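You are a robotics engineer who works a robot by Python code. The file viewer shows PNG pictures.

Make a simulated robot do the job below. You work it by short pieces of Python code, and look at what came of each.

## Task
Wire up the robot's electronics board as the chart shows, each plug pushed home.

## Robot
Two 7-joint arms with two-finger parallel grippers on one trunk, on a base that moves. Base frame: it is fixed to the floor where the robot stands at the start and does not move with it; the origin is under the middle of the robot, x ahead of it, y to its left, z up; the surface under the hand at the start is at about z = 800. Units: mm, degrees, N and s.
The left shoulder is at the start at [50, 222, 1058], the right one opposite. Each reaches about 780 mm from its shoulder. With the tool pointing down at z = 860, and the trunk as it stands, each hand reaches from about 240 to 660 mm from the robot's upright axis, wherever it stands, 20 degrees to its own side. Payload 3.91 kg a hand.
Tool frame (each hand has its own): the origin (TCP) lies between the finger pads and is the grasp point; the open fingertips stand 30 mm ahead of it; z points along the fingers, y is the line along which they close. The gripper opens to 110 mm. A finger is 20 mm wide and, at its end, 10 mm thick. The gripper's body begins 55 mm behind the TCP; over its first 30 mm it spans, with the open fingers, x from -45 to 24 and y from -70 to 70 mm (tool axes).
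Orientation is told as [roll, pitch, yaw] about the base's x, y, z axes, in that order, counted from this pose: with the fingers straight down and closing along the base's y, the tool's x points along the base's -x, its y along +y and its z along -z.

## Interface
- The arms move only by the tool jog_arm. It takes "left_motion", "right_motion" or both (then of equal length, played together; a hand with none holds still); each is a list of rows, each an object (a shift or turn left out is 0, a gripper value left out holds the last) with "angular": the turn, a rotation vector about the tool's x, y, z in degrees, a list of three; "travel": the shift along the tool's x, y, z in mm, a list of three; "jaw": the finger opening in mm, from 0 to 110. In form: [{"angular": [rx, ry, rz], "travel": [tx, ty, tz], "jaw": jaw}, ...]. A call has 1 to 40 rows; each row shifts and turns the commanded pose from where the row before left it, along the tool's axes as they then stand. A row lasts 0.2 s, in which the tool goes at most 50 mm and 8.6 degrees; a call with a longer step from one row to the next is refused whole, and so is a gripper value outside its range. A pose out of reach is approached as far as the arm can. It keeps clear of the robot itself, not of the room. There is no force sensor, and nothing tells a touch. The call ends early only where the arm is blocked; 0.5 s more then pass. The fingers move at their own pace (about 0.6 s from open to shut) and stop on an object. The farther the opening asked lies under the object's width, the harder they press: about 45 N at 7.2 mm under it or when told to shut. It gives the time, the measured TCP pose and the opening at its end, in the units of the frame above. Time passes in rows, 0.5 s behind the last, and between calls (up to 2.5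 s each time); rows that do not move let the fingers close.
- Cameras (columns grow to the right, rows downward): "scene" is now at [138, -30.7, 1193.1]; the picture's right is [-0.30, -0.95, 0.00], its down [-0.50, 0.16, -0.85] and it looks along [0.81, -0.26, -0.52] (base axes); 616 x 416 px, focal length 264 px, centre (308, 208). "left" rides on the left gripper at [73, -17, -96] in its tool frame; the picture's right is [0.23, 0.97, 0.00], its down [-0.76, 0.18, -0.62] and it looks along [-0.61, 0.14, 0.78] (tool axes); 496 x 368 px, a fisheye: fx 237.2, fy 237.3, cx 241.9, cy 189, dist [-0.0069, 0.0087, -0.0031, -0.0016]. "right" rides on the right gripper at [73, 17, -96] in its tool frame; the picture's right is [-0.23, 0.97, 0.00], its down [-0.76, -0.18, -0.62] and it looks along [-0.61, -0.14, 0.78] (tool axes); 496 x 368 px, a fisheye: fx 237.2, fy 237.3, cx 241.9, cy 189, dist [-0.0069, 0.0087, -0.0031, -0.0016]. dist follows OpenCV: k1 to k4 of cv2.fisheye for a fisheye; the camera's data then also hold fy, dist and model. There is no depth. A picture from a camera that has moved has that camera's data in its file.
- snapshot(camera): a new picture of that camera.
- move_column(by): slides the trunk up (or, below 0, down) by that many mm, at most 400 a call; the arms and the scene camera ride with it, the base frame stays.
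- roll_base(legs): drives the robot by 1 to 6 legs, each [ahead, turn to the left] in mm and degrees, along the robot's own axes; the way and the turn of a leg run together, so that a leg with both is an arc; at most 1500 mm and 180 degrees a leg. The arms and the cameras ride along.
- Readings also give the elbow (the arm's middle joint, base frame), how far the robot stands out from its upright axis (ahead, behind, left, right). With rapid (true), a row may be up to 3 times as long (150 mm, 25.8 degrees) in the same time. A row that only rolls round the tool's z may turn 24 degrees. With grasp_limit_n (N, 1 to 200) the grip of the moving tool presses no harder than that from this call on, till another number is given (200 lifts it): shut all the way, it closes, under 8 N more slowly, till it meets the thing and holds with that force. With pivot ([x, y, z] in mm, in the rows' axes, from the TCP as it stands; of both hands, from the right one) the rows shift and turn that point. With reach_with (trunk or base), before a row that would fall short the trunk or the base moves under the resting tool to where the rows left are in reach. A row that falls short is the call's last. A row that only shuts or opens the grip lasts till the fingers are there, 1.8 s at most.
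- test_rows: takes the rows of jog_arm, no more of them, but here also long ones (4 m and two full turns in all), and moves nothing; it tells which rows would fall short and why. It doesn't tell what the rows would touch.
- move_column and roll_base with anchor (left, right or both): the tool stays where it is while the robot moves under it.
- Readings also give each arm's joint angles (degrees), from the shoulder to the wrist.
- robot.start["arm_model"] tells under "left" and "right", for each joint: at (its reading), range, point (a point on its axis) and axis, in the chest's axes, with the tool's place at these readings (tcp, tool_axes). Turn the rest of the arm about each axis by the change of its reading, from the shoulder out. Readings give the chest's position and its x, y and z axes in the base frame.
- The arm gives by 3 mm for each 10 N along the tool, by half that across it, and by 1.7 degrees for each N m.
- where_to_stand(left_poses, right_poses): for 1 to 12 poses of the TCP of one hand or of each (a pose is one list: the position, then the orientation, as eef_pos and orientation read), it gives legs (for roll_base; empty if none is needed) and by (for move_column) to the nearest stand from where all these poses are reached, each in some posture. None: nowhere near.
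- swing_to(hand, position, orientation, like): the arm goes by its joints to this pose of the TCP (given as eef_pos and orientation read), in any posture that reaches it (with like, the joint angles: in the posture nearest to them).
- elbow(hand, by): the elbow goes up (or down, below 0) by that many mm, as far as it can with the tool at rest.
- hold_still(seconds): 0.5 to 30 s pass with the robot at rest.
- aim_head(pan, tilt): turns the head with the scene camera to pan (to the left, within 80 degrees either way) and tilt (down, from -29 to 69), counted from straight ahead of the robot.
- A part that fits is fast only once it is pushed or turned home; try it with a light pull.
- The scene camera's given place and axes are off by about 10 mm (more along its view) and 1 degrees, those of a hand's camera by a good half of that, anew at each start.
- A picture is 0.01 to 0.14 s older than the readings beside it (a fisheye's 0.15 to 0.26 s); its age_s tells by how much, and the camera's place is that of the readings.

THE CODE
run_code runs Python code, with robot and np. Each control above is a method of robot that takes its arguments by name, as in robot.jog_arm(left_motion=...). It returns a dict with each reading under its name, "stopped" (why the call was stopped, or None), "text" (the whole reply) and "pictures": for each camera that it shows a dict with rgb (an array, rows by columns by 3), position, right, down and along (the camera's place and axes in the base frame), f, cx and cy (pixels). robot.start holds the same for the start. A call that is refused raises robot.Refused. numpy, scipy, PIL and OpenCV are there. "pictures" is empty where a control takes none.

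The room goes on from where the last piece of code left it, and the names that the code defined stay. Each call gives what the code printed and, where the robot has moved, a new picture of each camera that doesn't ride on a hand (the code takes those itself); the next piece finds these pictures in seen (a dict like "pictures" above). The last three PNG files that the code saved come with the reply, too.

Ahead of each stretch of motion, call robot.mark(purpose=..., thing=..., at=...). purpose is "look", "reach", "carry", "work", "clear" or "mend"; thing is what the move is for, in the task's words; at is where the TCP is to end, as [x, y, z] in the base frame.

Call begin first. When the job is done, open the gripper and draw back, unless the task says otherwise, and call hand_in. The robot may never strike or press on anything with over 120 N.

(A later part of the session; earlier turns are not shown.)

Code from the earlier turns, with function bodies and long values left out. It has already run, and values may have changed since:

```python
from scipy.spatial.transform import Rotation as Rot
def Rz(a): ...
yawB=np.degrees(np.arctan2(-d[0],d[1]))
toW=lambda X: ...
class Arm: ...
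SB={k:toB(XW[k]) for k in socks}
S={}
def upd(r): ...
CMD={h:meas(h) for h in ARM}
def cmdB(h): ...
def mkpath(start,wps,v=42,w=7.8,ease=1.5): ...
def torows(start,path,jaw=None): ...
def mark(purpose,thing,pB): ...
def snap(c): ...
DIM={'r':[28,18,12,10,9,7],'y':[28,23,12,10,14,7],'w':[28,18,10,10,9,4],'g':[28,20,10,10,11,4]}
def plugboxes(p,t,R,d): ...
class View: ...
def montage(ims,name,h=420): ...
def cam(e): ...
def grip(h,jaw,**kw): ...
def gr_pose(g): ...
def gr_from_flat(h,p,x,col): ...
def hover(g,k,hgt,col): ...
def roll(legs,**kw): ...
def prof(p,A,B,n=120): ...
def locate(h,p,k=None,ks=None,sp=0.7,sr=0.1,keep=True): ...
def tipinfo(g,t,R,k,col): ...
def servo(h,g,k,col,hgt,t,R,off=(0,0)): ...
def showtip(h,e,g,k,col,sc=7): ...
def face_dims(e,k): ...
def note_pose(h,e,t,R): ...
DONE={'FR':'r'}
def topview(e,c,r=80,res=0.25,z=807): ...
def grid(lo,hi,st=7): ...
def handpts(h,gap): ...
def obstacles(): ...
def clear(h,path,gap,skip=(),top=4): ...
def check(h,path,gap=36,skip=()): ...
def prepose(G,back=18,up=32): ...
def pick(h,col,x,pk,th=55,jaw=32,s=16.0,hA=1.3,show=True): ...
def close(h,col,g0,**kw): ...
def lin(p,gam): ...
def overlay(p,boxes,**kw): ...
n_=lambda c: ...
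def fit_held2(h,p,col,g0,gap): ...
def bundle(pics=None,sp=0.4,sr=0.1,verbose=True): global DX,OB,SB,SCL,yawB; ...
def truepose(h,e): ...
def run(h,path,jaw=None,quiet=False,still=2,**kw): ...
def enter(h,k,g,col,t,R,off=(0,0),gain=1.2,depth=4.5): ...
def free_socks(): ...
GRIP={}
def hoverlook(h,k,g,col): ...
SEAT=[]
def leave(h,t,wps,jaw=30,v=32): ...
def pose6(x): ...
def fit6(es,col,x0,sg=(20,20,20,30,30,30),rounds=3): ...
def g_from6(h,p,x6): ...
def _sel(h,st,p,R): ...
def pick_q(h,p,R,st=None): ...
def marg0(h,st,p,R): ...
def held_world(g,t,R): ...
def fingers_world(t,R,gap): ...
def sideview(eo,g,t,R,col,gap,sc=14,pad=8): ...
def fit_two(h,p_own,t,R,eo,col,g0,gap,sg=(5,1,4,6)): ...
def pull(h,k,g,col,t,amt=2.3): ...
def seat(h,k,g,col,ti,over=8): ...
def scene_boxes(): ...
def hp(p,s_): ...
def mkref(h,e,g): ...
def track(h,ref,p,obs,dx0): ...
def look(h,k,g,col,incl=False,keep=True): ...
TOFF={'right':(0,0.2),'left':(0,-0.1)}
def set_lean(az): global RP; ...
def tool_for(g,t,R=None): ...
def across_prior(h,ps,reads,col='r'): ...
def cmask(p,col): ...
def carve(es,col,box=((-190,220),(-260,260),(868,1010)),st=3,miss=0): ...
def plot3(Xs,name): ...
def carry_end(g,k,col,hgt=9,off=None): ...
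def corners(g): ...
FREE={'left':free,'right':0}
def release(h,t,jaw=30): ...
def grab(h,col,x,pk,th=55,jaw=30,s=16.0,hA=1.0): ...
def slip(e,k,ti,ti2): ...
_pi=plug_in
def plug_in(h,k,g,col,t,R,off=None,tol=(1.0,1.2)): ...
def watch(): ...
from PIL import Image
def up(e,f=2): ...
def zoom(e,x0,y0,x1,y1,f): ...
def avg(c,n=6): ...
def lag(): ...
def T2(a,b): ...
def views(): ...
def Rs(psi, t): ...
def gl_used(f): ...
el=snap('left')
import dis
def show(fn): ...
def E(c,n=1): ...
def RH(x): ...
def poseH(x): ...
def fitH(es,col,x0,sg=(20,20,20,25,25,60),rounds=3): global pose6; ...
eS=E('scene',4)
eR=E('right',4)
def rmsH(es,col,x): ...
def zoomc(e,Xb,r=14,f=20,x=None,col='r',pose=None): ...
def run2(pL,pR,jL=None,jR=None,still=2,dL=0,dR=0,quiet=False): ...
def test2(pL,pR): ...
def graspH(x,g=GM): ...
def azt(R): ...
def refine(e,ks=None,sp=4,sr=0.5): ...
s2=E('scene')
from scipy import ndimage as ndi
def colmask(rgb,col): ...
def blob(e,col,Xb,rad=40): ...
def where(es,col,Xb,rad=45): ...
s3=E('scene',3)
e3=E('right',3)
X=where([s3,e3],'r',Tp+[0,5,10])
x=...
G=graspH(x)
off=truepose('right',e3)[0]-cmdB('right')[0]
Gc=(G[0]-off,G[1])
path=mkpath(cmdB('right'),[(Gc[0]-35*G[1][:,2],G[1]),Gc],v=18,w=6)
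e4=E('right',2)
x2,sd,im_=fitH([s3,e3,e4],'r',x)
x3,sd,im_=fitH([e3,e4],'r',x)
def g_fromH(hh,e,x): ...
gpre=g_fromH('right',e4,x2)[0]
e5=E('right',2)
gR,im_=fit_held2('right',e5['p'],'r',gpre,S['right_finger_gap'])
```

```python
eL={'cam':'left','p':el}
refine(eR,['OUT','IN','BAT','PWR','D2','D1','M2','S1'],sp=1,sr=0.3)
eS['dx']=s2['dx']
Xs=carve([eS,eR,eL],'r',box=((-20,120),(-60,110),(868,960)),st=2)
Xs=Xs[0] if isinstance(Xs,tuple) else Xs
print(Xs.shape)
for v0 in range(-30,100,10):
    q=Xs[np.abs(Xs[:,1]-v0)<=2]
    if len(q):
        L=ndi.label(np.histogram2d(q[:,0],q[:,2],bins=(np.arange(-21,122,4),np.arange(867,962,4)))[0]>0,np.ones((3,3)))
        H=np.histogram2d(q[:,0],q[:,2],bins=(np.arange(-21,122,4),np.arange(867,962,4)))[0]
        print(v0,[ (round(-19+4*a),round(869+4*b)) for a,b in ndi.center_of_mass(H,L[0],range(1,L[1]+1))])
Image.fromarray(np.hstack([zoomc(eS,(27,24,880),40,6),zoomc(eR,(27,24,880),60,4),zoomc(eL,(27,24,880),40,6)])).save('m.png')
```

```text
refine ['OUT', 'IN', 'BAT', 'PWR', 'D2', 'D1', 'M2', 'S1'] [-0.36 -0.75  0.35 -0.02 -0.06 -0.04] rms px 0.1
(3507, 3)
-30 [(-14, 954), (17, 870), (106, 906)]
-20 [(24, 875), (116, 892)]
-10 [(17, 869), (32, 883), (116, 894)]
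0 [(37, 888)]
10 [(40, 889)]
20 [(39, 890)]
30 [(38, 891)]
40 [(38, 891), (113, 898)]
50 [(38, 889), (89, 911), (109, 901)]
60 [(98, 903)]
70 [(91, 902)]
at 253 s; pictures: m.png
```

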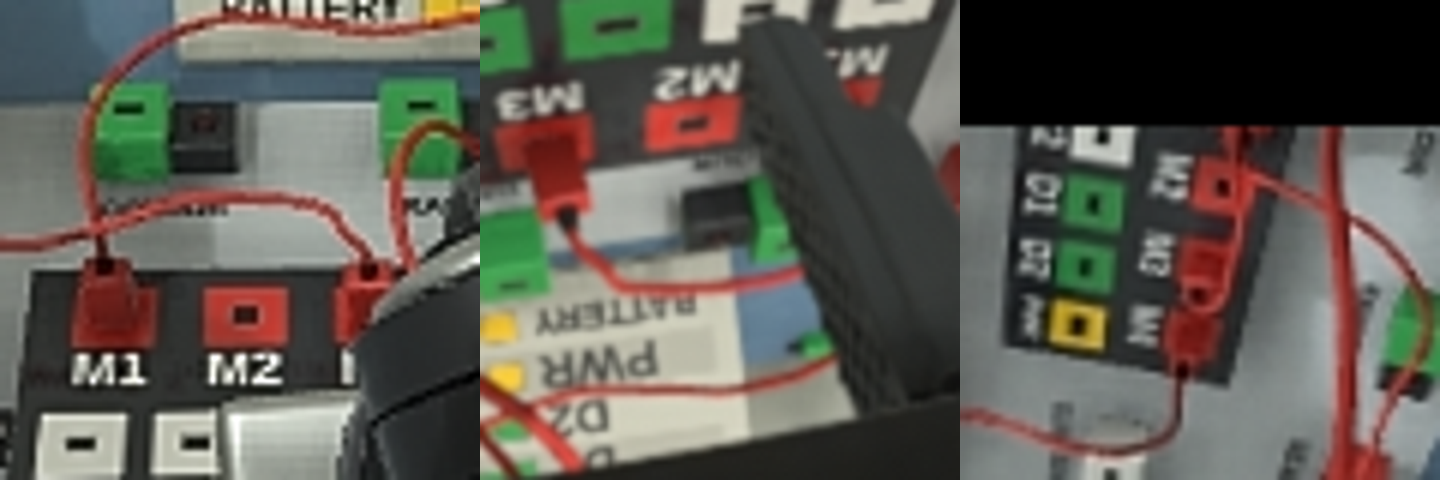

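```python
h='right'; col='r'; g=np.array(gR); set_lean(0)
k='M2'; sk=np.array(SB[k],float)
def PT(g,p): return tool_for(g,np.array(p,float))
offc=np.array([0.0,1.3,-1.5])   # true minus commanded
wR=[PT(g,(30,60,955)),PT(g,(15,27,905)),PT(g,(21,24,874)),PT(g,sk+[0,0,8.8+9])]
wR=[(p_-offc,R_) for p_,R_ in wR]
pR=mkpath(cmdB('right'),wR,v=22,w=6)
pL=mkpath(cmdB('left'),[(np.array([0,185,1180.]),Rs(-88,41)),(np.array([-70,195,1030.]),Rs(-85,40))],v=34)
check('right',pR,gap=16,skip=('M2',)); check('left',pL,gap=12)
print(len(pL),len(pR),test2(pL,[cmdB('right')]*2+pR))
```

```text
14 rows; margin 27 | every row is in reach | [('finger', 'plugM3', 20.3, 13), ('finger', 'hub', 23.6, 13), ('finger', 'plugM1', 23.6, 13), ('finger', 'board', 55.6, 13)]
11 rows; margin 22 | every row is in reach | [('finger', 'plugARM', 140.9, 10), ('finger', 'FLm', 157.4, 10), ('finger', 'ARMm', 158.2, 10), ('finger', 'FLb', 159.0, 10)]
11 14 every row is in reach
at 253 s; pictures: scene
```

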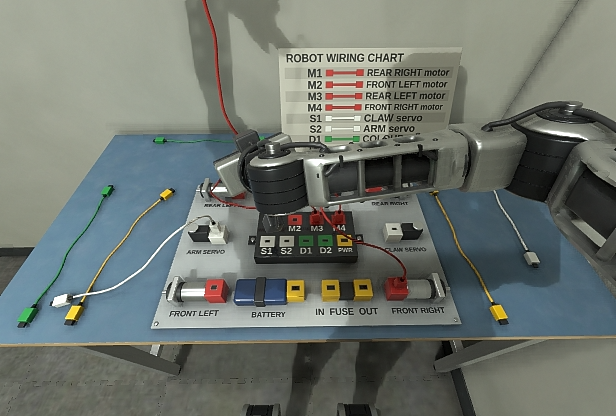

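```python
mark('carry','red plug for M2',wR[-1][0])
run2(pL,pR,dR=1)
e,t,R,ti=hoverlook('right','M2',g,'r')
eo=E('left',2)
Image.fromarray(up(eo['p'],2)).save('a_left.png'); Image.fromarray(up(e['p'],2)).save('a_right.png')
```

```text
left at [ -71.5  193.4 1032.9] err [-1.5 -1.6  2.9] [-0.1  0.4 -0.1] gap 12.0 q [89, 77, -94, 122, 117, -57, -50]
right at [  9.5  21.6 891.5] err [-0.4 -0.7  0.5] [-0.3  0.2  0.1] gap 15.9 q [63, 12, -92, 100, 28, -88, 90]
 tip [-1.33 -2.93 10.23] rot [-0.4  0.1  0.2] n 8 trk -1 lag [-1.3 -1.3 -0.2]
  seen ['CLAW', 'PWR', 'D2', 'D1', 'S2', 'S1', 'M2', 'COL']
at 256 s; pictures: scene, a.png, a_left.png, a_right.png
```

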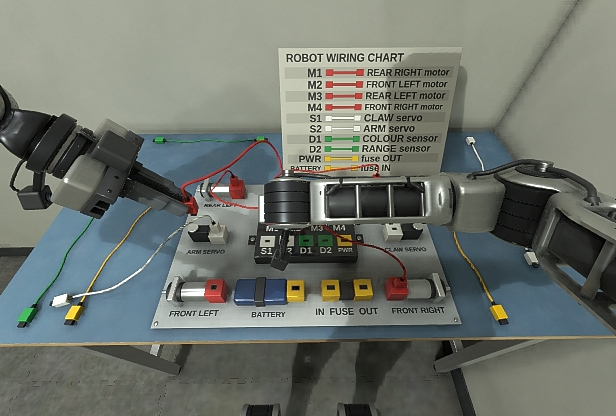

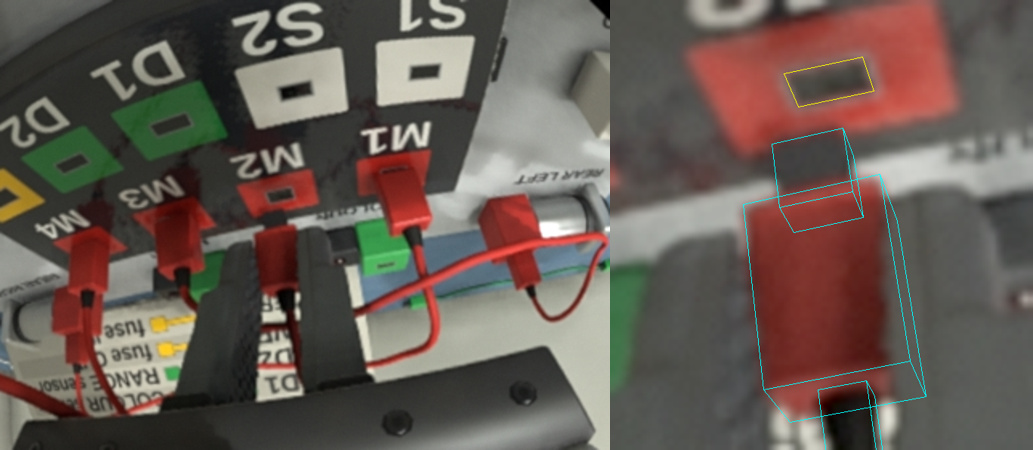

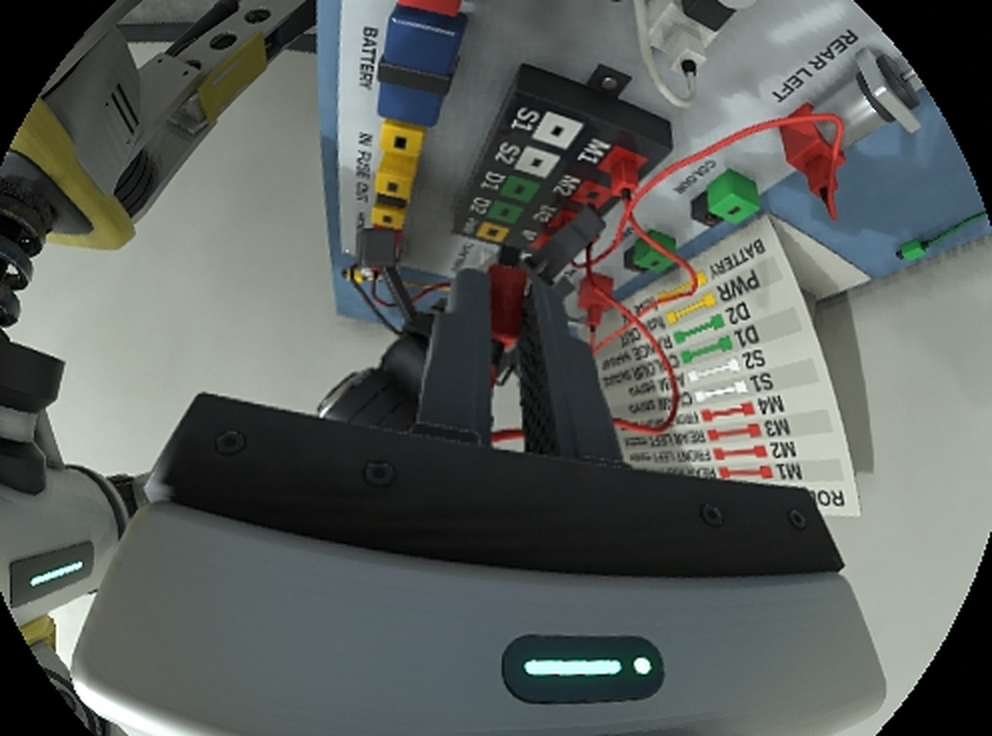

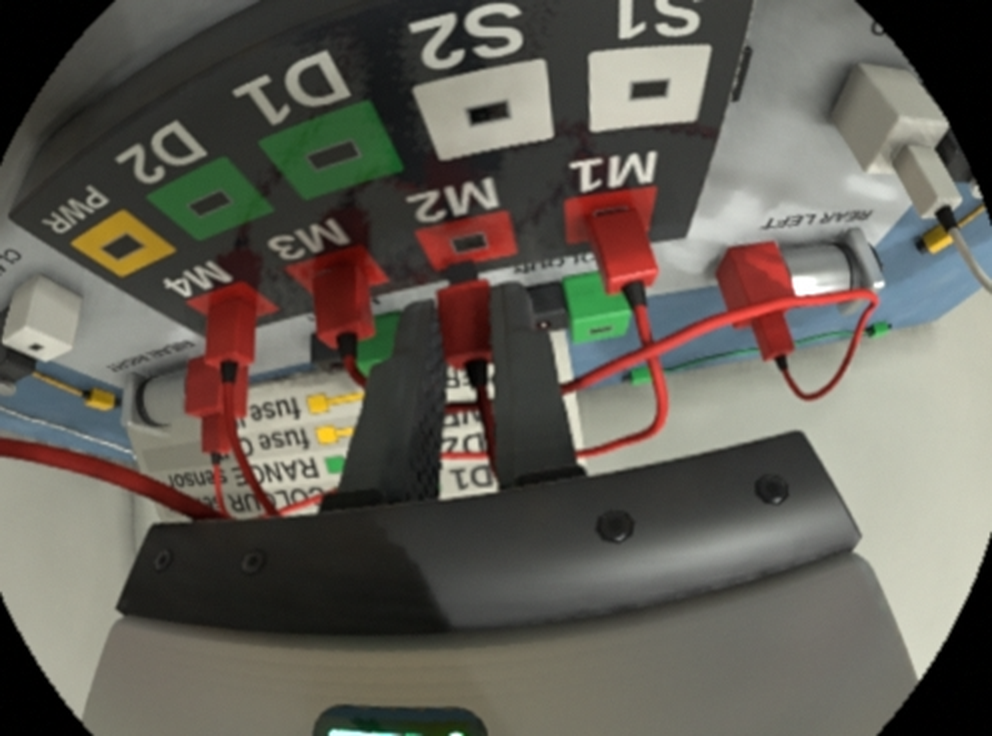

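```python
refine(eo,['S1','S2','D1','D2','PWR','BAT','IN','COL'],sp=1.5,sr=0.3)
g2,sd=fit_two('right',e['p'],t,R,eo,'r',g,S['right_finger_gap']); print(np.round(g,2),np.round(g2,2),np.round(sd,2))
sv=[sideview(eo,g,t,R,'r',15.9),sideview(eo,g2,t,R,'r',15.9)]
flat_=[]
for s_ in sv: flat_+= list(s_) if isinstance(s_,(list,tuple)) else [s_]
montage(flat_,'m.png',400)
def seated(es,k,col,show_=False):
    # height of the plug's front face over the socket top; only z is free
    sk=np.array(SB[k],float)
    x,sd,im_=fitH(es,col,[*sk,0,0,0],sg=(0.1,0.1,6,0.2,0.2,0.3))
    return x[2]-sk[2],im_
out=[]
for kk,cc in (('M1','r'),('M3','r'),('M4','r'),('RL','r'),('ARM','w')):
    z_,im_=seated([e],kk,cc); print(kk,round(z_,2)); out+=im_
montage(out,'m2.png',300)
```

```text
refine ['S1', 'S2', 'D1', 'D2', 'PWR', 'BAT', 'IN', 'COL'] [-0.02 -1.1   0.14 -0.05 -0.11 -0.06] rms px 0.1
[ 34.09   0.48 -16.92  55.43  55.43] [ 34.5    0.29 -17.99  54.63  55.43] [0.13 0.11 0.21 0.44]
M1 5.46
M3 4.64
M4 -0.43
RL 0.54
ARM 4.3
at 256 s; pictures: m.png, m2.png
```

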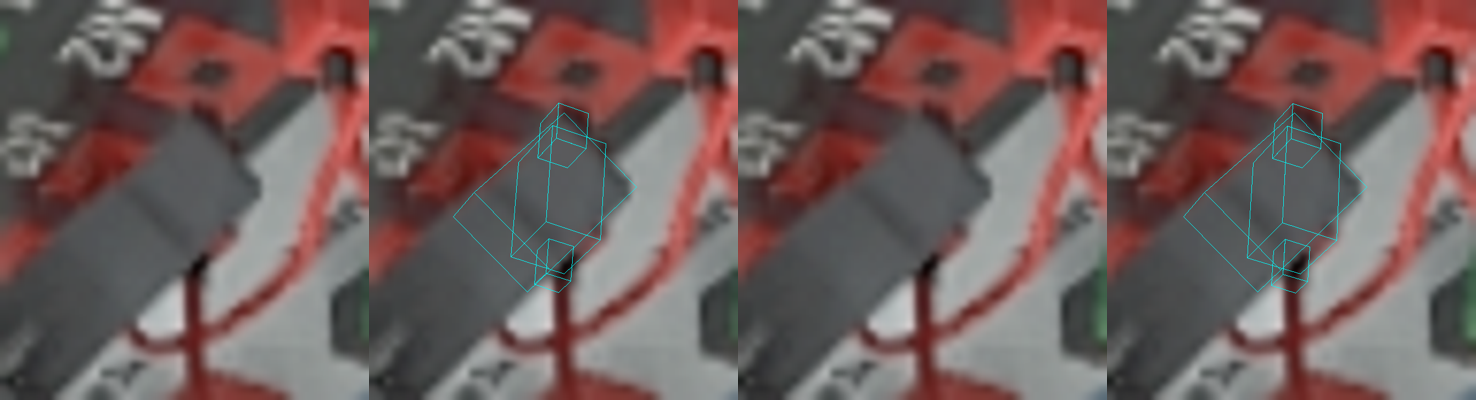

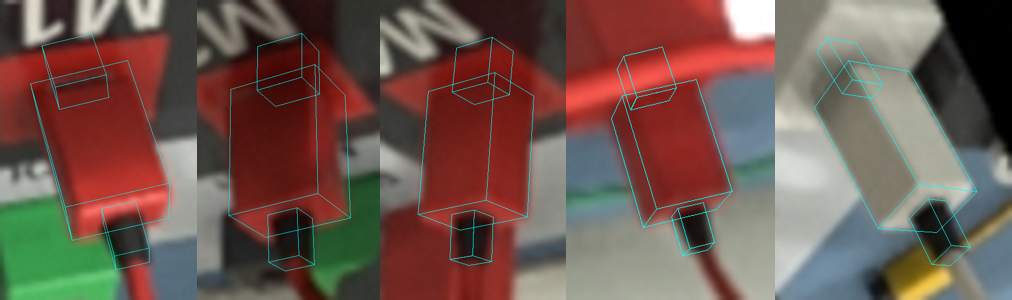

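```python
def seated(es,k,col,ret=False):
    sk=np.array(SB[k],float); dm=DIM[col]
    def bxs(cm,dz,yaw=0):
        t_,R_=poseH([*(sk+[0,0,dz]),0,0,yaw]); b=plugboxes(cm,t_,R_,dm)
        # drop the tip box (inside the socket)
        keep=[]
        for q in b:
            P_=np.array(q[0]); zc=P_.reshape(-1,3)[:,2].mean() if P_.ndim>1 else None
            if zc is None or zc>sk[2]+dz: keep.append(q)
        return keep
    z=0.5
    for it in range(3):
        Vs=[(View(e_['cam'],cam(e_),bxs(cam(e_),z)),cam(e_)) for e_ in es]
        zs=z+np.arange(-2,2.01,0.25)
        c=[sum(np.sum(np.log1p((V.res(bxs(cm,dz))/2)**2)) for V,cm in Vs) for dz in zs]
        i=int(np.clip(np.argmin(c),1,len(zs)-2)); a,b,c2=c[i-1:i+2]
        z=zs[i]+0.25*np.clip(0.5*(a-c2)/max(a-2*b+c2,1e-9),-1,1)
    return z
print(np.array(plugboxes(cam(e),*poseH([0,0,800,0,0,0]),DIM['r'])[0][0]).shape)
out=[]
for kk,cc in (('M1','r'),('M3','r'),('M4','r'),('RL','r'),('ARM','w')):
    z_=seated([e],kk,cc); print(kk,round(z_,2))
    sk=np.array(SB[kk],float); out.append(zoomc(e,sk+[0,0,12],30,5,[*sk,0,0,0],cc))
Image.fromarray(np.hstack(out)).save('m2.png')
```

```text
(8, 3)
M1 1.94
M3 -1.19
M4 0.32
RL 0.32
ARM 2.52
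at 256 s; pictures: m2.png
```

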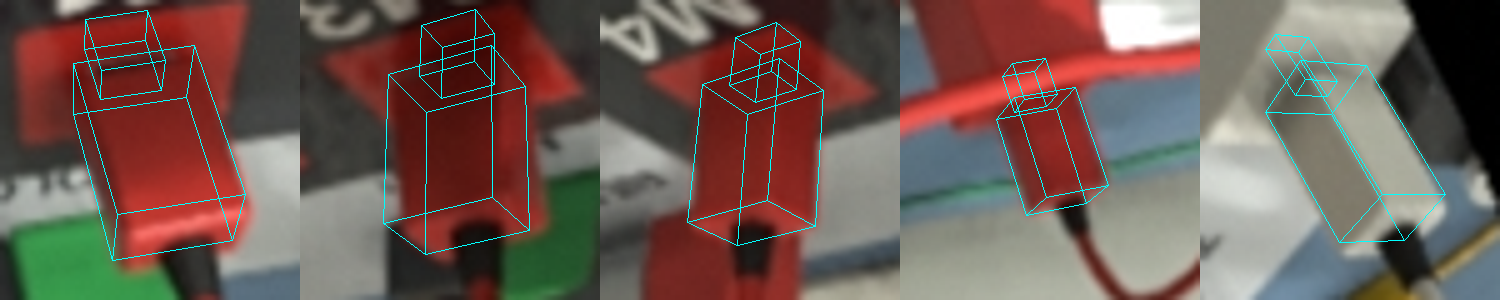

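```python
eA=E('right',4); eA['dx']=e['dx']
rows=[]
for withm in (False,True):
    out=[]
    for kk,cc,r_ in (('M1','r',30),('M3','r',30),('M4','r',30),('ARM','w',30)):
        sk=np.array(SB[kk],float); out.append(zoomc(eA,sk+[0,0,12],r_,7,[*sk,0,0,0] if withm else None,cc))
    rows.append(np.hstack(out))
im=np.vstack(rows).astype(float); im=255*(im/255)**0.75
Image.fromarray(im.astype(np.uint8)).save('m.png')
rows=[]
for withm in (False,True):
    out=[]
    for kk,cc,r_ in (('M1','r',15),('RL','r',15),('ARM','w',15)):
        sk=np.array(SB[kk],float); out.append(zoomc(eo,sk+[0,0,12],r_,14,[*sk,0,0,0] if withm else None,cc))
    rows.append(np.hstack(out))
Image.fromarray(np.vstack(rows)).save('m2.png')
for kk,cc in (('M1','r'),('RL','r'),('ARM','w')):
    sk=np.array(SB[kk],float); x,sd,im_=fitH([eA,eo],cc,[*sk,0,0,0]); print(kk,(x-np.r_[sk,0,0,0]).round(1))
```

```text
M1 [-0.9  0.5  0.3 -1.7  7.9  0. ]
RL [-0.2  0.9  0.2 -0.2  3.4  6.3]
ARM [ 1.2  1.8  2.3  3.  -0.2 -0.3]
at 256 s; pictures: m.png, m2.png
```

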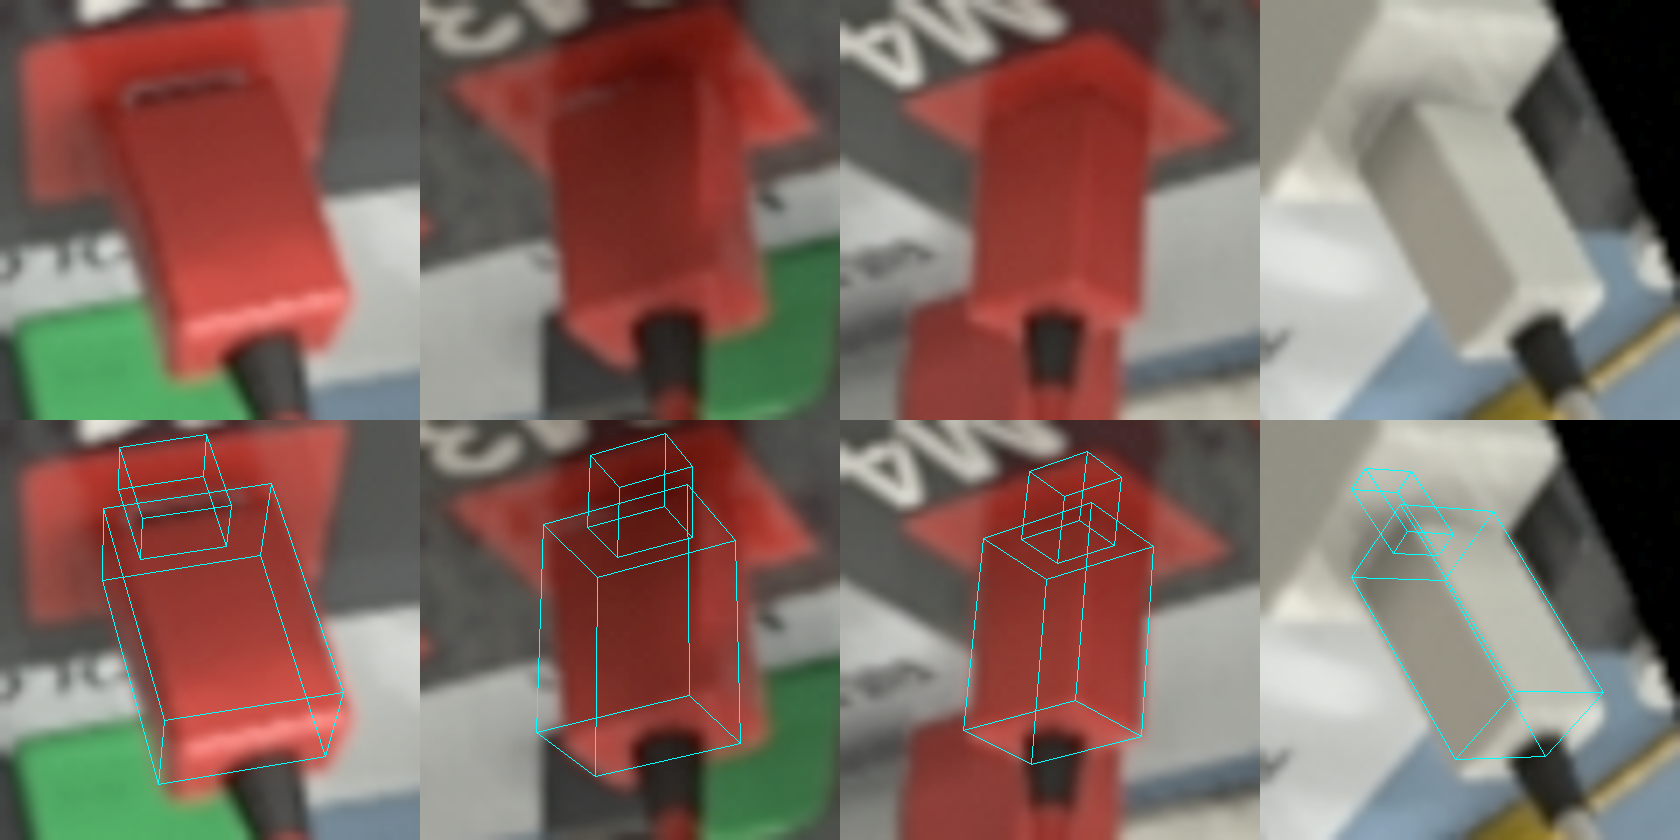

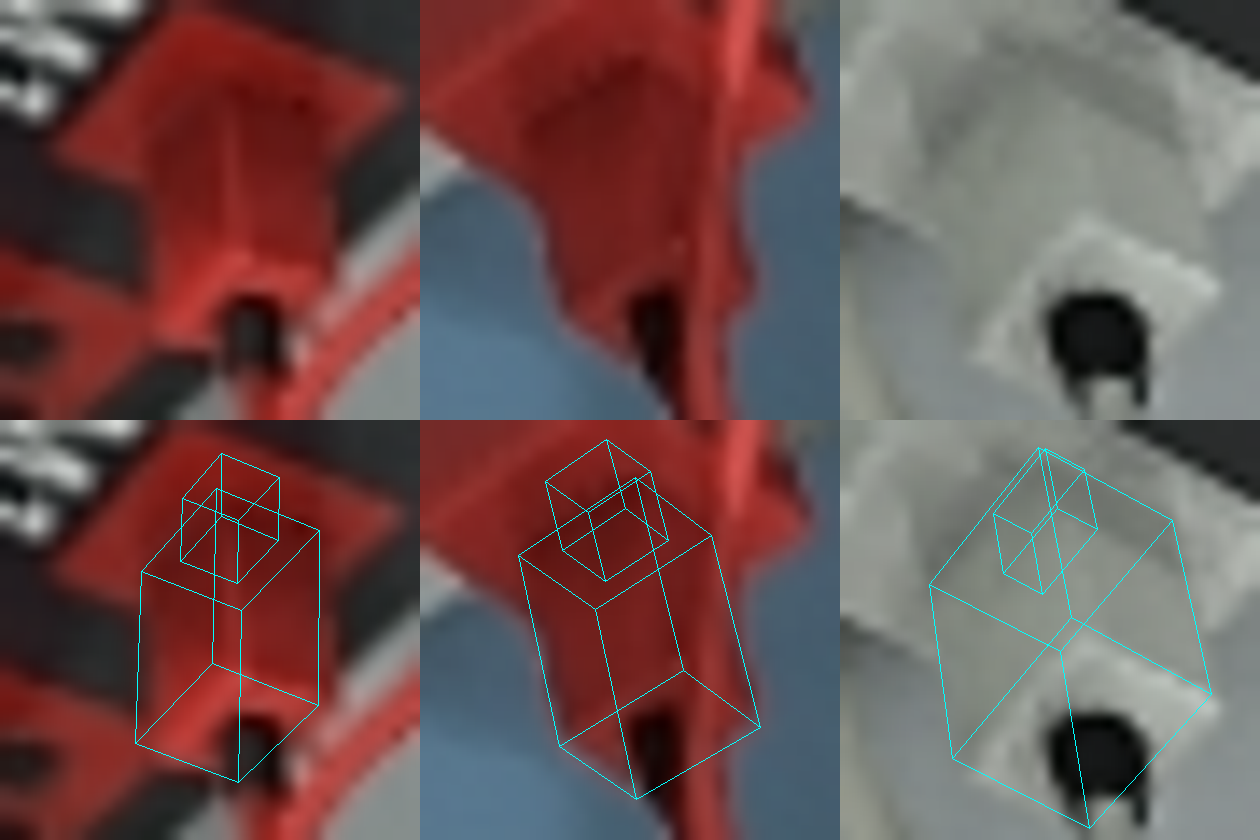

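```python
g=np.array([34.3,0.42,-17.5,55.1,55.43]); GRIP['right']['g']=g
e,t,R,ti=look('right','M2',g,'r',incl=True)
ok,e,t,R=plug_in('right','M2',g,'r',t,R)
print(ok)
```

```text
tip [-0.8  -2.99 10.01] rot [-0.4  0.4  0.2] n 8 trk -1 lag [-1.3 -1.3 -0.2]
 tip [0.93 1.78 2.08] rot [ 0.1 -0.1  0.2] n 7 trk 0.92 lag [-0.4  0.1 -0.5]
 tip [-0.17  0.54  1.48] rot [ 0.1 -0.   0.2] n 7 trk 0.93 lag [-0.5  0.5 -0.9]
 tip [ 0.13  0.2  -2.13] rot [ 0.1 -0.4  0.2] n 7 trk 0.92 lag [-0.6  0.4  1.3]
 tip [ 0.09  0.21 -8.14] rot [ 0. -1.  0.] n 7 trk 0.88 lag [-1.2  0.5  7.5]
 tip [-0.03  0.17 -8.02] rot [ 0.2 -0.   0.3] n 7 trk 0.91 lag [-0.5  0.3 -2.8]
 slip 0.07
OK
True
at 261 s; pictures: scene, a.png
```

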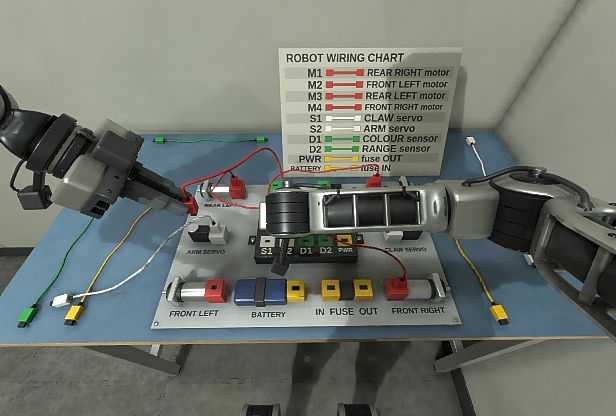

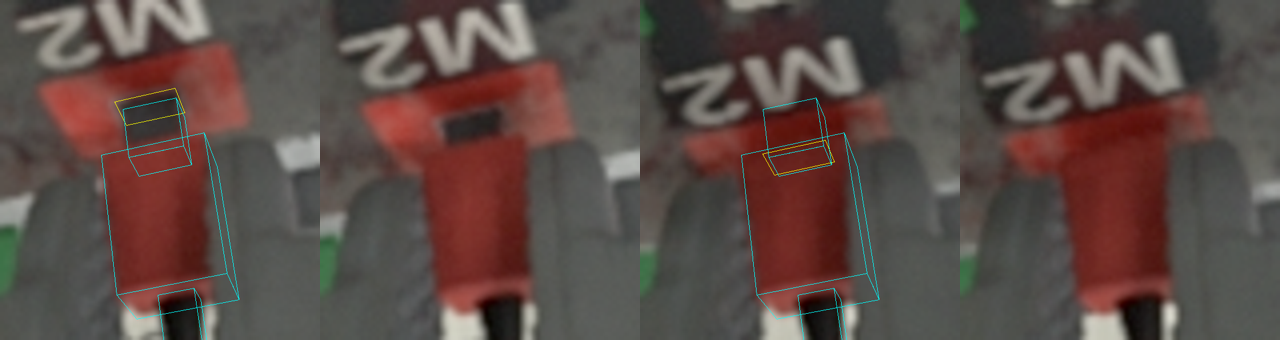

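```python
def dz(fn):
    out=[]
    for ins in dis.get_instructions(fn):
        n=ins.opname
        if n in('RESUME','NOP','PUSH_NULL','COPY_FREE_VARS','MAKE_CELL','EXTENDED_ARG'): continue
        a=ins.argrepr.replace(' + NULL|self','').replace(' + NULL','')
        if n.startswith('LOAD_ATTR'): out.append('.'+a)
        elif n.startswith('LOAD'): out.append(a)
        elif n.startswith('STORE_FAST'): out.append('=>'+a+';')
        elif n=='BINARY_OP': out.append(a)
        elif n=='BINARY_SUBSCR': out.append('[]')
        elif n.startswith('CALL'): out.append('call%s'%ins.arg)
        elif n=='RETURN_VALUE': out.append('RET;')
        elif n=='POP_TOP': out.append(';')
        else: out.append(n.lower()+('('+a+')' if a else ('' if ins.arg is None else str(ins.arg))))
    print(fn.__name__+':',' '.join(out)); print()
for fn in (servo,tipinfo,enter,seat,pull,slip,release,look,plug_in): dz(fn)
```

```text
servo: tool_for g SB k [] off 0 [] off 1 [] hgt DIM col [] 3 [] + build_list3 + call2 unpack_sequence2 =>td, Rd; cmdB h call1 unpack_sequence2 =>pc_, Rc; pc_, td + t - Rd, R .T @ Rc @ build_tuple2 RET;

tipinfo: gr_pose g call1 unpack_sequence2 =>tg, Rg; R, Rg @ =>Rp_, t; R, tg @ + Rp_ None None build_slice2 0 build_tuple2 [] DIM col [] 3 [] * + =>tip; tip SB k [] - np .degrees Rot .from_matrix Rp_ RP .T @ call1 .as_rotvec call0 call1 build_tuple2 RET;

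enter: tipinfo g, t R, k col call5 unpack_sequence2 =>ti, _; cmdB h call1 unpack_sequence2 =>pc_, Rc; np .r_ gain np .array off call1 ti None 2 binary_slice - * 0 build_tuple2 [] =>d; run h, pc_ d + 0 0 max ti 2 [] 1.2 - 0 call2 unary_negative build_list3 + Rc build_tuple2 pc_, d + 0 0 ti 2 [] unary_negative 1 - build_list3 + Rc build_tuple2 pc_, d + 0 0 ti 2 [] unary_negative depth - build_list3 + Rc build_tuple2 build_list3 True ('quiet',) call3 ; look h, k g, col call4 RET;

seat: cmdB h call1 unpack_sequence2 =>pc_, Rc; truepose h PICS -1 [] call2 0 [] pc_ - 2 [] =>lag, ti; 2 [] DIM col [] 3 [] + lag - over + =>dz; run h (0.35, 0.7, 1) get_iter f swap2 build_list0 swap2 get_iter for_iter(to L2) =>f, pc_; 0 0 dz unary_negative f * build_list3 + Rc build_tuple2 list_append2 jump_backward(to L1) end_for ; swap2 =>f; True ('quiet',) call3 ; look h, k g, col call4 RET; swap2 ; swap2 =>f; reraise0

pull: cmdB h call1 unpack_sequence2 =>pc_, Rc; t, pc_ - 2 [] amt + =>dz; run h (0.55, 0.85, 1) get_iter f swap2 build_list0 swap2 get_iter for_iter(to L2) =>f, pc_; 0 0 dz, f * build_list3 + Rc build_tuple2 list_append2 jump_backward(to L1) end_for ; swap2 =>f; True ('quiet',) call3 ; look h, k g, col call4 RET; swap2 ; swap2 =>f; reraise0

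slip: toB cam e call1 'position' [] call1 SB k [] - =>d, d; None 2 binary_slice np .linalg .norm d None 2 binary_slice call1 / =>hd, ti2; 2 [] ti 2 [] - ti2, ti - None 2 binary_slice hd @ d 2 [] * np .linalg .norm d None 2 binary_slice call1 / - RET;

release: cmdB h call1 unpack_sequence2 =>pc_, Rc; np .array pc_ 0 [] pc_ 1 [] t 2 [] FREE h [] - 0.5 - build_list3 call1 Rc build_tuple2 =>n; upd robot .jog_arm () build_map0 h '_motion' + torows cmdB h call1 n, n build_list2 call2 'jaw' float jaw call1 build_map1 build_list1 + build_map1 dict_merge1 call1 call1 =>r; toW n 0 [] call1 Rz yawB call1 Rc @ build_tuple2 CMD h store_subscr return_const(None)

look: snap h call1 =>p; locate h, p k socks get_iter j swap2 build_list0 swap2 get_iter for_iter(to L4) =>j, j; DONE contains_op1 pop_jump_if_true(to L2) jump_backward(to L1) incl to_bool pop_jump_if_true(to L3) j, k compare_op(bool(!=)) pop_jump_if_true(to L3) jump_backward(to L1) j list_append2 jump_backward(to L1) end_for ; swap2 =>j; keep ('ks', 'keep') call5 unpack_sequence3 =>e, t; =>R; -1 =>q_; incl to_bool pop_jump_if_false(to L5) k mkref h, e g call3 build_tuple2 REF h store_subscr jump_forward(to L6) h REF contains_op0 pop_jump_if_false(to L6) REF h [] 0 [] k compare_op(bool(==)) pop_jump_if_false(to L6) track h REF h [] 1 [] p, e 'obs' [] 0.5 REF h [] 1 [] 'e' [] 'dx' [] * 0.5 e 'dx' [] * + call5 unpack_sequence2 =>d, q_; q_ 0.45 compare_op(bool(>)) pop_jump_if_false(to L6) d, e 'dx' store_subscr truepose h, e call2 unpack_sequence2 =>t, R; tipinfo g, t R, k col call5 unpack_sequence2 =>ti, ro; print ' tip' ti .round 2 call1 'rot' ro .round 1 call1 'n' len e 'obs' [] call1 'trk' round q_ 2 call2 'lag' t cmdB h call1 0 [] - .round 1 call1 call10 ; e, t R, ti build_tuple4 RET; swap2 ; swap2 =>j; reraise0

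plug_in: np .array off pop_jump_if_not_none(to L1) TOFF h [] jump_forward(to L2) off call1 =>off; mark 'work' CN col 0 [] [] ' plug into ' + NAME .get k, k call2 + tool_for g SB k [] call2 0 [] call3 ; tipinfo g, t R, k col call5 unpack_sequence2 =>ti, _; False =>ok; PICS get_iter e_ swap2 build_list0 swap2 get_iter for_iter(to L5) =>e_, e_; 'cam' [] h compare_op(bool(==)) pop_jump_if_true(to L4) jump_backward(to L3) e_ list_append2 jump_backward(to L3) end_for ; swap2 =>e_; -1 [] =>e; ti 2 [] 4 compare_op(bool(>)) pop_jump_if_false(to L6) servo h, g k, col 2.3 t, R off call8 unpack_sequence2 =>p_, R_; run h, p_ build_list0 (0, 0, 3.5) list_extend1 + R_ build_tuple2 p_ build_list0 (0, 0, 1) list_extend1 + R_ build_tuple2 p_, R_ build_tuple2 build_list3 True ('quiet',) call3 ; look h, k g, col call4 unpack_sequence4 =>e, t; =>R, ti; range 3 call1 get_iter for_iter(to L10) =>n; off, ti None 2 binary_slice - =>er; np .abs er call1 tol compare_op(<) .all call0 to_bool pop_jump_if_true(to L8) ti 2 [] 0.5 compare_op(bool(<)) pop_jump_if_false(to L9) ; jump_forward(to L11) cmdB h call1 unpack_sequence2 =>pc_; =>Rc; run h pc_ np .r_ er min 0 1.8 ti 2 [] - call2 0.5 * build_tuple2 [] + Rc build_tuple2 build_list1 True ('quiet',) call3 ; look h, k g, col call4 unpack_sequence4 =>e, t; =>R, ti; jump_backward(to L7) end_for ; showtip h, e g, k col call5 1 None binary_slice =>ims; t cmdB h call1 0 [] - 2 [] copy1 FREE h store_subscr =>fr; np .abs ti None 2 binary_slice off - call1 .max call0 1.7 compare_op(bool(<)) pop_jump_if_false(to L12) ti 2 [] -0.3 compare_op(bool(>)) pop_jump_if_false(to L12) enter h, k g, col t, R off 0.8 ('gain',) call8 unpack_sequence4 =>e, t; =>R, ti; ims .append showtip h, e g, k col call5 0 [] call1 ; ti 2 [] -1.2 compare_op(bool(<)) pop_jump_if_false(to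 L12) seat h, k g, col ti fr 8 + ('over',) call6 unpack_sequence4 =>e, t; =>R, ti; ims .append showtip h, e g, k col call5 1 [] call1 ; SEAT .append h, k ti .round 2 call1 build_tuple3 call1 ; ti 2 [] -7.6 compare_op(bool(<)) pop_jump_if_false(to L12) pull h, k g, col t 2.3 fr - ('amt',) call6 unpack_sequence4 =>e, t; =>R; =>ti2; ims .append showtip h, e g, k col call5 0 [] call1 ; slip e, k ti ti2 call4 =>sl; print ' slip' round sl 2 call2 call2 ; sl 0.35 compare_op(<) =>ok; montage ims 'a.png' 340 call3 ; print ok to_bool pop_jump_if_false(to L13) 'OK' jump_forward(to L14) 'NOT HOME' call1 ; ok to_bool pop_jump_if_false(to L15) col 0 [] DONE k store_subscr ok, e t, R build_tuple4 RET; swap2 ; swap2 =>e_; reraise0
at 261 s; pictures: none, as the robot has not moved
```

```python
h='right'
mark('clear','red plug in M2',cmdB('right')[0]+[-22,0,10])
release('right',t,30)
pc,Rc=cmdB('right')
offc=np.array([-0.5,0.8,-0.8])
sk=np.array(SB['M1'],float); xM1=np.r_[sk+[-0.6,0.3,0.6],-1.5,7.9,0]
gM=np.array([34.8,0,-17,50,50]); G=graspH(xM1,gM); print(G[0],azt(G[1]))
Gc=G[0]-offc
wR=[(pc+[-21,0,11],Rc),(np.array([pc[0]-25,48,pc[2]+14]),Rc),(Gc+[-21,0,11],G[1]),(Gc,G[1])]
pR=mkpath(cmdB('right'),wR,v=16,w=6)
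pL=mkpath(cmdB('left'),[(np.array([-60,240,1020.]),Rs(-85,40))],v=16)
check('right',pR,gap=30,skip=('M2','M1','plugM2','plugM1')); print(test2(pL,pR))
mark('mend','red plug in M1, pulled askew',Gc)
run2(pL,pR)
eB,t,R=locate('right',snap('right'),'M1',ks=free_socks())
eo2=refine(E('left',2),['S1','S2','D1','D2','BAT','IN','COL'],sp=1.5,sr=0.3)
x,sd,im_=fitH([eA,eo,eB],'r',xM1); print((x-np.r_[sk,0,0,0]).round(1), g_fromH('right',eB,x), t-cmdB('right')[0])
Image.fromarray(up(eB['p'],2)).save('a_right.png'); Image.fromarray(up(eo2['p'],2)).save('a_left.png')
Image.fromarray(np.hstack([zoomc(eB,sk+[0,0,12],45,6),zoomc(eB,sk+[0,0,12],45,6,x)])).save('m.png')
```

```text
[ 14.20973232  73.22115991 874.96102571] (np.float64(-2.0), np.float64(32.0))
8 rows; margin 24 | every row is in reach | [('finger', 'hub', 7.4, 7), ('finger', 'plugM3', 14.4, 0), ('finger', 'board', 39.4, 7), ('finger', 'table', 43.9, 7)]
every row is in reach
left at [ -59.8  239.5 1021.8] err [ 0.2 -0.5  1.8] [-0.1  0.4 -0.1] gap 12.0 q [87, 81, -94, 116, 121, -61, -60]
right at [ 14.4  72.  875.4] err [-0.3 -0.5 -0.4] [-0.2  0.1  0.3] gap 30.8 q [62, 1, -92, 86, 30, -86, 88]
refine ['S1', 'S2', 'D1', 'D2', 'BAT', 'COL'] [ 0.21 -0.43  0.09 -0.17  0.03 -0.03] rms px 0.06
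[ 1.4  0.8  1.3 -1.   2.2  0.8] (array([ 34.89925314,   1.2523636 , -16.0786439 ,  55.85665507,  55.85665507]), array([-0.36725683,  0.0020035 , -0.62512275])) [-1.20281689 -0.0469719  -1.41058342]
at 264 s; pictures: scene, a_right.png, a_left.png, m.png
```

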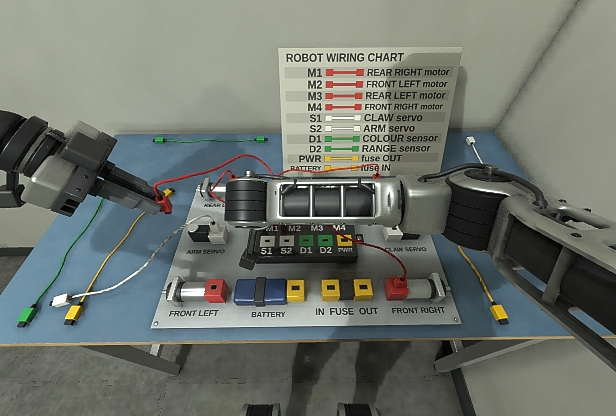

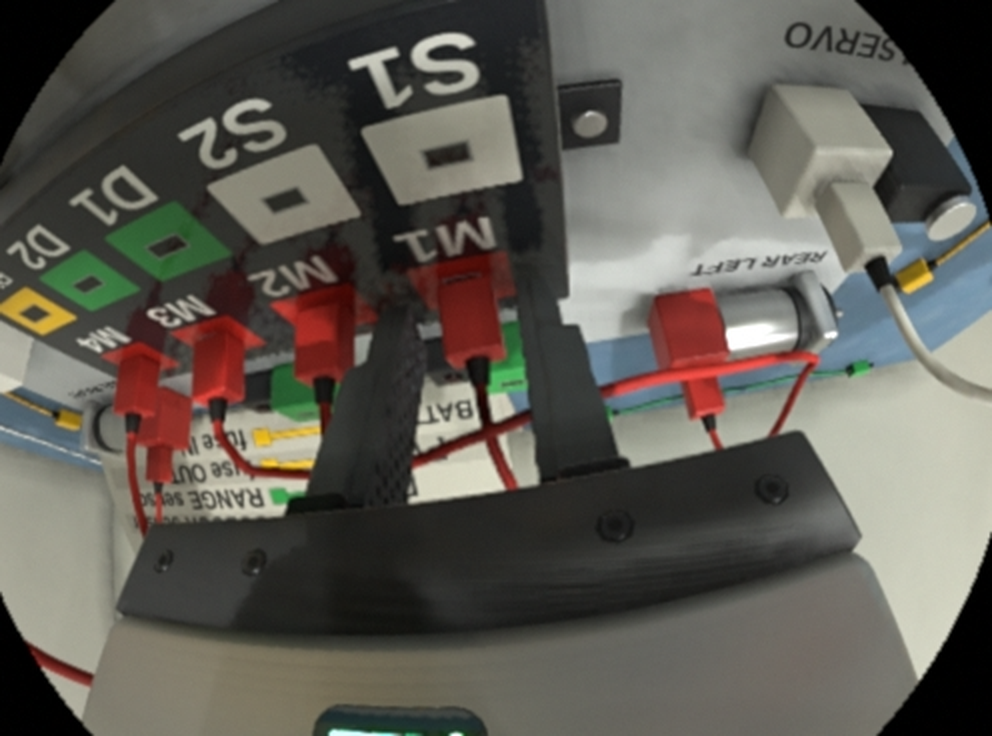

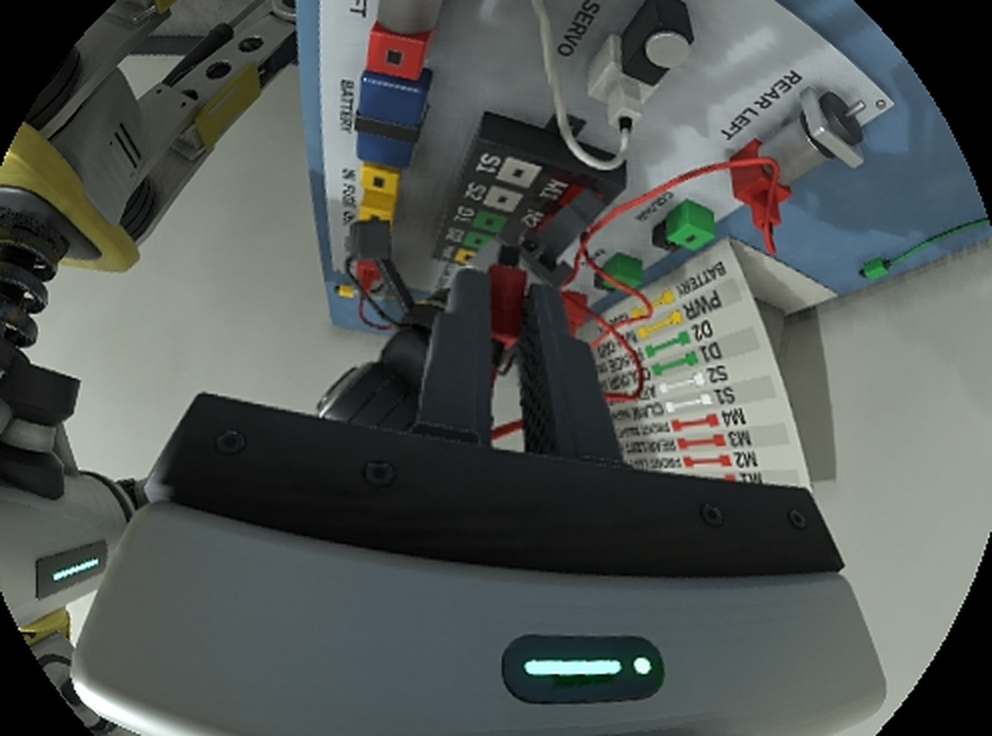

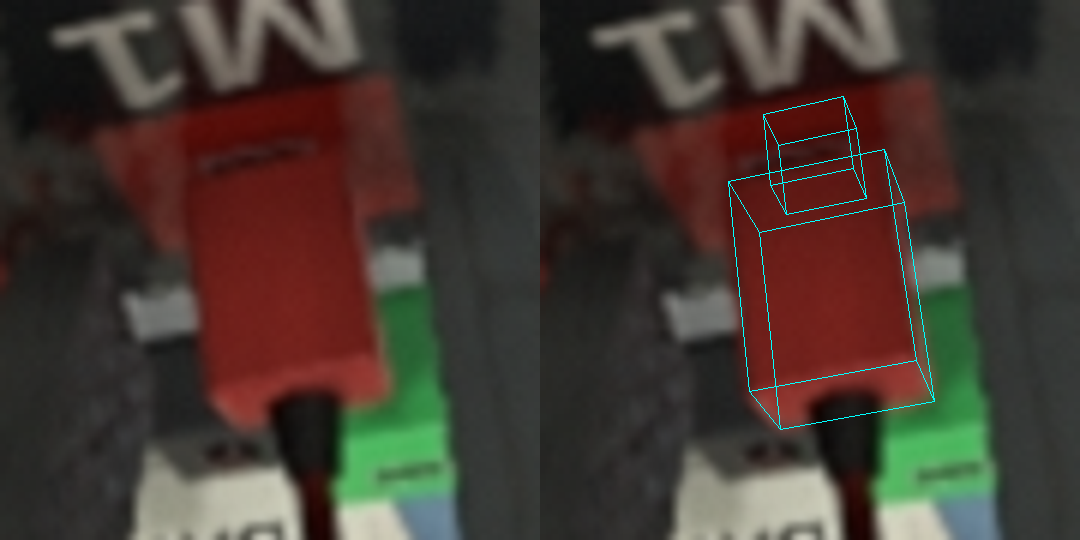

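```python
def repress(hh,k,col,x,eB,t,R):
    g=g_fromH(hh,eB,x)[0]; pc,Rc=cmdB(hh)
    fr=(t-pc)[2]; FREE[hh]=fr
    dy=(g[1]-0.45)*R[:,1]
    n=(pc+dy,Rc)
    upd(robot.jog_arm(**{hh+'_motion':torows(cmdB(hh),[n],0)+[{'jaw':0.0},{'jaw':0.0},{'jaw':0.0},{'jaw':0.0},{'jaw':0.0}]}))
    CMD[hh]=(toW(n[0]),Rz(yawB)@n[1])
    p_=snap(hh); g[1]=0.45
    g2,im0=fit_held2(hh,p_,col,g,S[hh+'_finger_gap']); print('gap',S[hh+'_finger_gap'],np.round(g,1),np.round(g2,1))
    g=np.array(g2)
    e,t,R,ti=look(hh,k,g,col,incl=True); ims=[showtip(hh,e,g,k,col)[0]]
    pc,Rc=cmdB(hh); p_,R_=servo(hh,g,k,col,ti[2],t,R,np.array([0,0.]))
    p_=p_.copy(); p_[2]=pc[2]
    dzz=ti[2]+DIM[col][3]-((t-pc)[2])+fr+7
    run(hh,[(pc+(p_-pc)*0.6+[0,0,-dzz*0.4],R_),(p_+[0,0,-dzz*0.75],R_),(p_+[0,0,-dzz],R_)],quiet=True)
    e,t,R,ti=look(hh,k,g,col); ims.append(showtip(hh,e,g,k,col)[0])
    e,t,R,ti2=pull(hh,k,g,col,t,amt=2.3-fr); ims.append(showtip(hh,e,g,k,col)[0])
    sl=slip(e,k,ti,ti2); print('slip',round(sl,2)); montage(ims,'a.png',400)
    return g,e,t,R
mark('mend','red plug in M1, pulled askew',cmdB('right')[0]-[0,0,1.5])
g,e,t,R=repress('right','M1','r',x,eB,t,R)
```

```text
gap 15.7 [ 34.9   0.4 -16.1  55.9  55.9] [ 34.4   0.2 -16.1  55.9  55.9]
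 tip [ 1.06 -0.15 -7.08] rot [-1.6  2.2  0.4] n 5 trk -1 lag [-1.2 -0.5 -1.5]
 tip [ 1.21 -0.07 -7.91] rot [-0.1 -0.8 -0.2] n 5 trk 0.87 lag [-0.6 -0.5  5.7]
 tip [ 1.1  -0.09 -7.85] rot [-0.1  0.  -0.1] n 5 trk 0.89 lag [-0.1 -0.5 -3.4]
slip -0.01
at 268 s; pictures: scene, a.png
```

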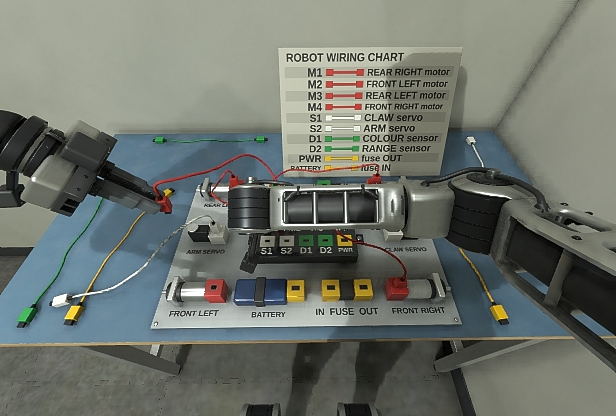

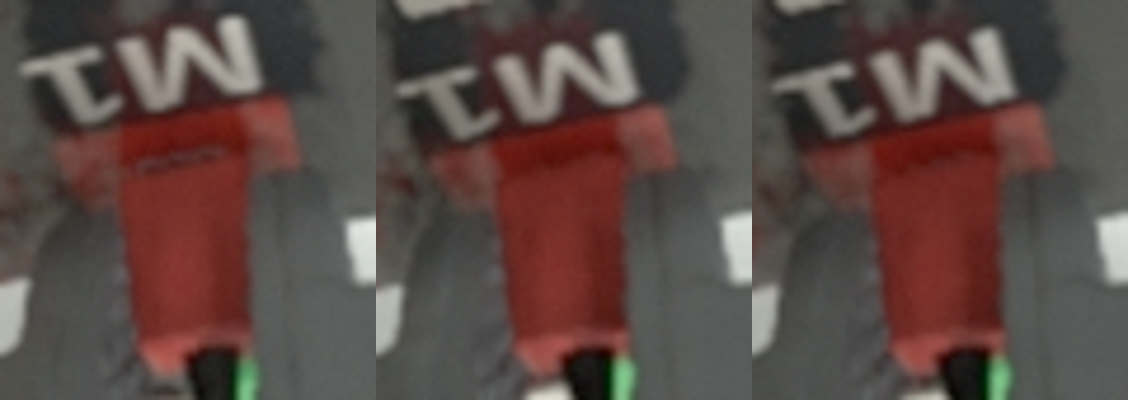

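```python
eo3=refine(E('left',4),['S1','S2','D1','D2','BAT','IN','COL'],sp=1.5,sr=0.3)
eC=E('right',4); eC['dx']=e['dx']
g3,sd=fit_two('right',eC['p'],t,R,eo3,'r',g,S['right_finger_gap']); print(np.round(g,2),np.round(g3,2),np.round(sd,2),tipinfo(g3,t,R,'M1','r'))
sk=np.array(SB['M1'],float)
a=np.hstack([zoomc(eo3,sk+[0,0,20],20,12),zoomc(eo3,sk+[0,0,20],20,12,[*sk,0,0,0])]).astype(float)
Image.fromarray((255*(a/255)**0.65).astype(np.uint8)).save('m.png')
out=[zoomc(eC,np.array(SB[kk])+[0,0,10],32,7) for kk in ('M3','M2','M1')]
out2=[zoomc(eC,np.array(SB[kk])+[0,0,10],32,7,[*SB[kk],0,0,0]) for kk in ('M3','M2','M1')]
a=np.vstack([np.hstack(out),np.hstack(out2)]).astype(float)
Image.fromarray((255*(a/255)**0.7).astype(np.uint8)).save('m2.png')
for kk in ('M1','M2','M3','M4'): print(kk,round(seated([eC],kk,'r'),2),round(seated([eB],kk,'r'),2))
print('ARM',seated([eC],'ARM','w'),seated([eB],'ARM','w'),seated([eo3],'ARM','w'))
```

```text
refine ['S1', 'S2', 'D1', 'D2', 'BAT', 'COL'] [-0.08 -0.81 -0.07 -0.24  0.06 -0.04] rms px 0.18
[ 34.36   0.24 -16.08  55.86  55.86] [ 36.04  -0.57 -21.19  57.12  55.86] [0.17 0.14 0.32 0.71] (array([ 6.40042726, -0.90852303, -9.52790844]), array([-0.12196933, -1.23237236, -0.1254419 ]))
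M1 1.08 1.9
M2 1.24 0.89
M3 1.03 -0.7
M4 0.19 0.05
ARM 2.5274142546983915 2.555988307695098 1.7100971022732525
at 268 s; pictures: m.png, m2.png
```

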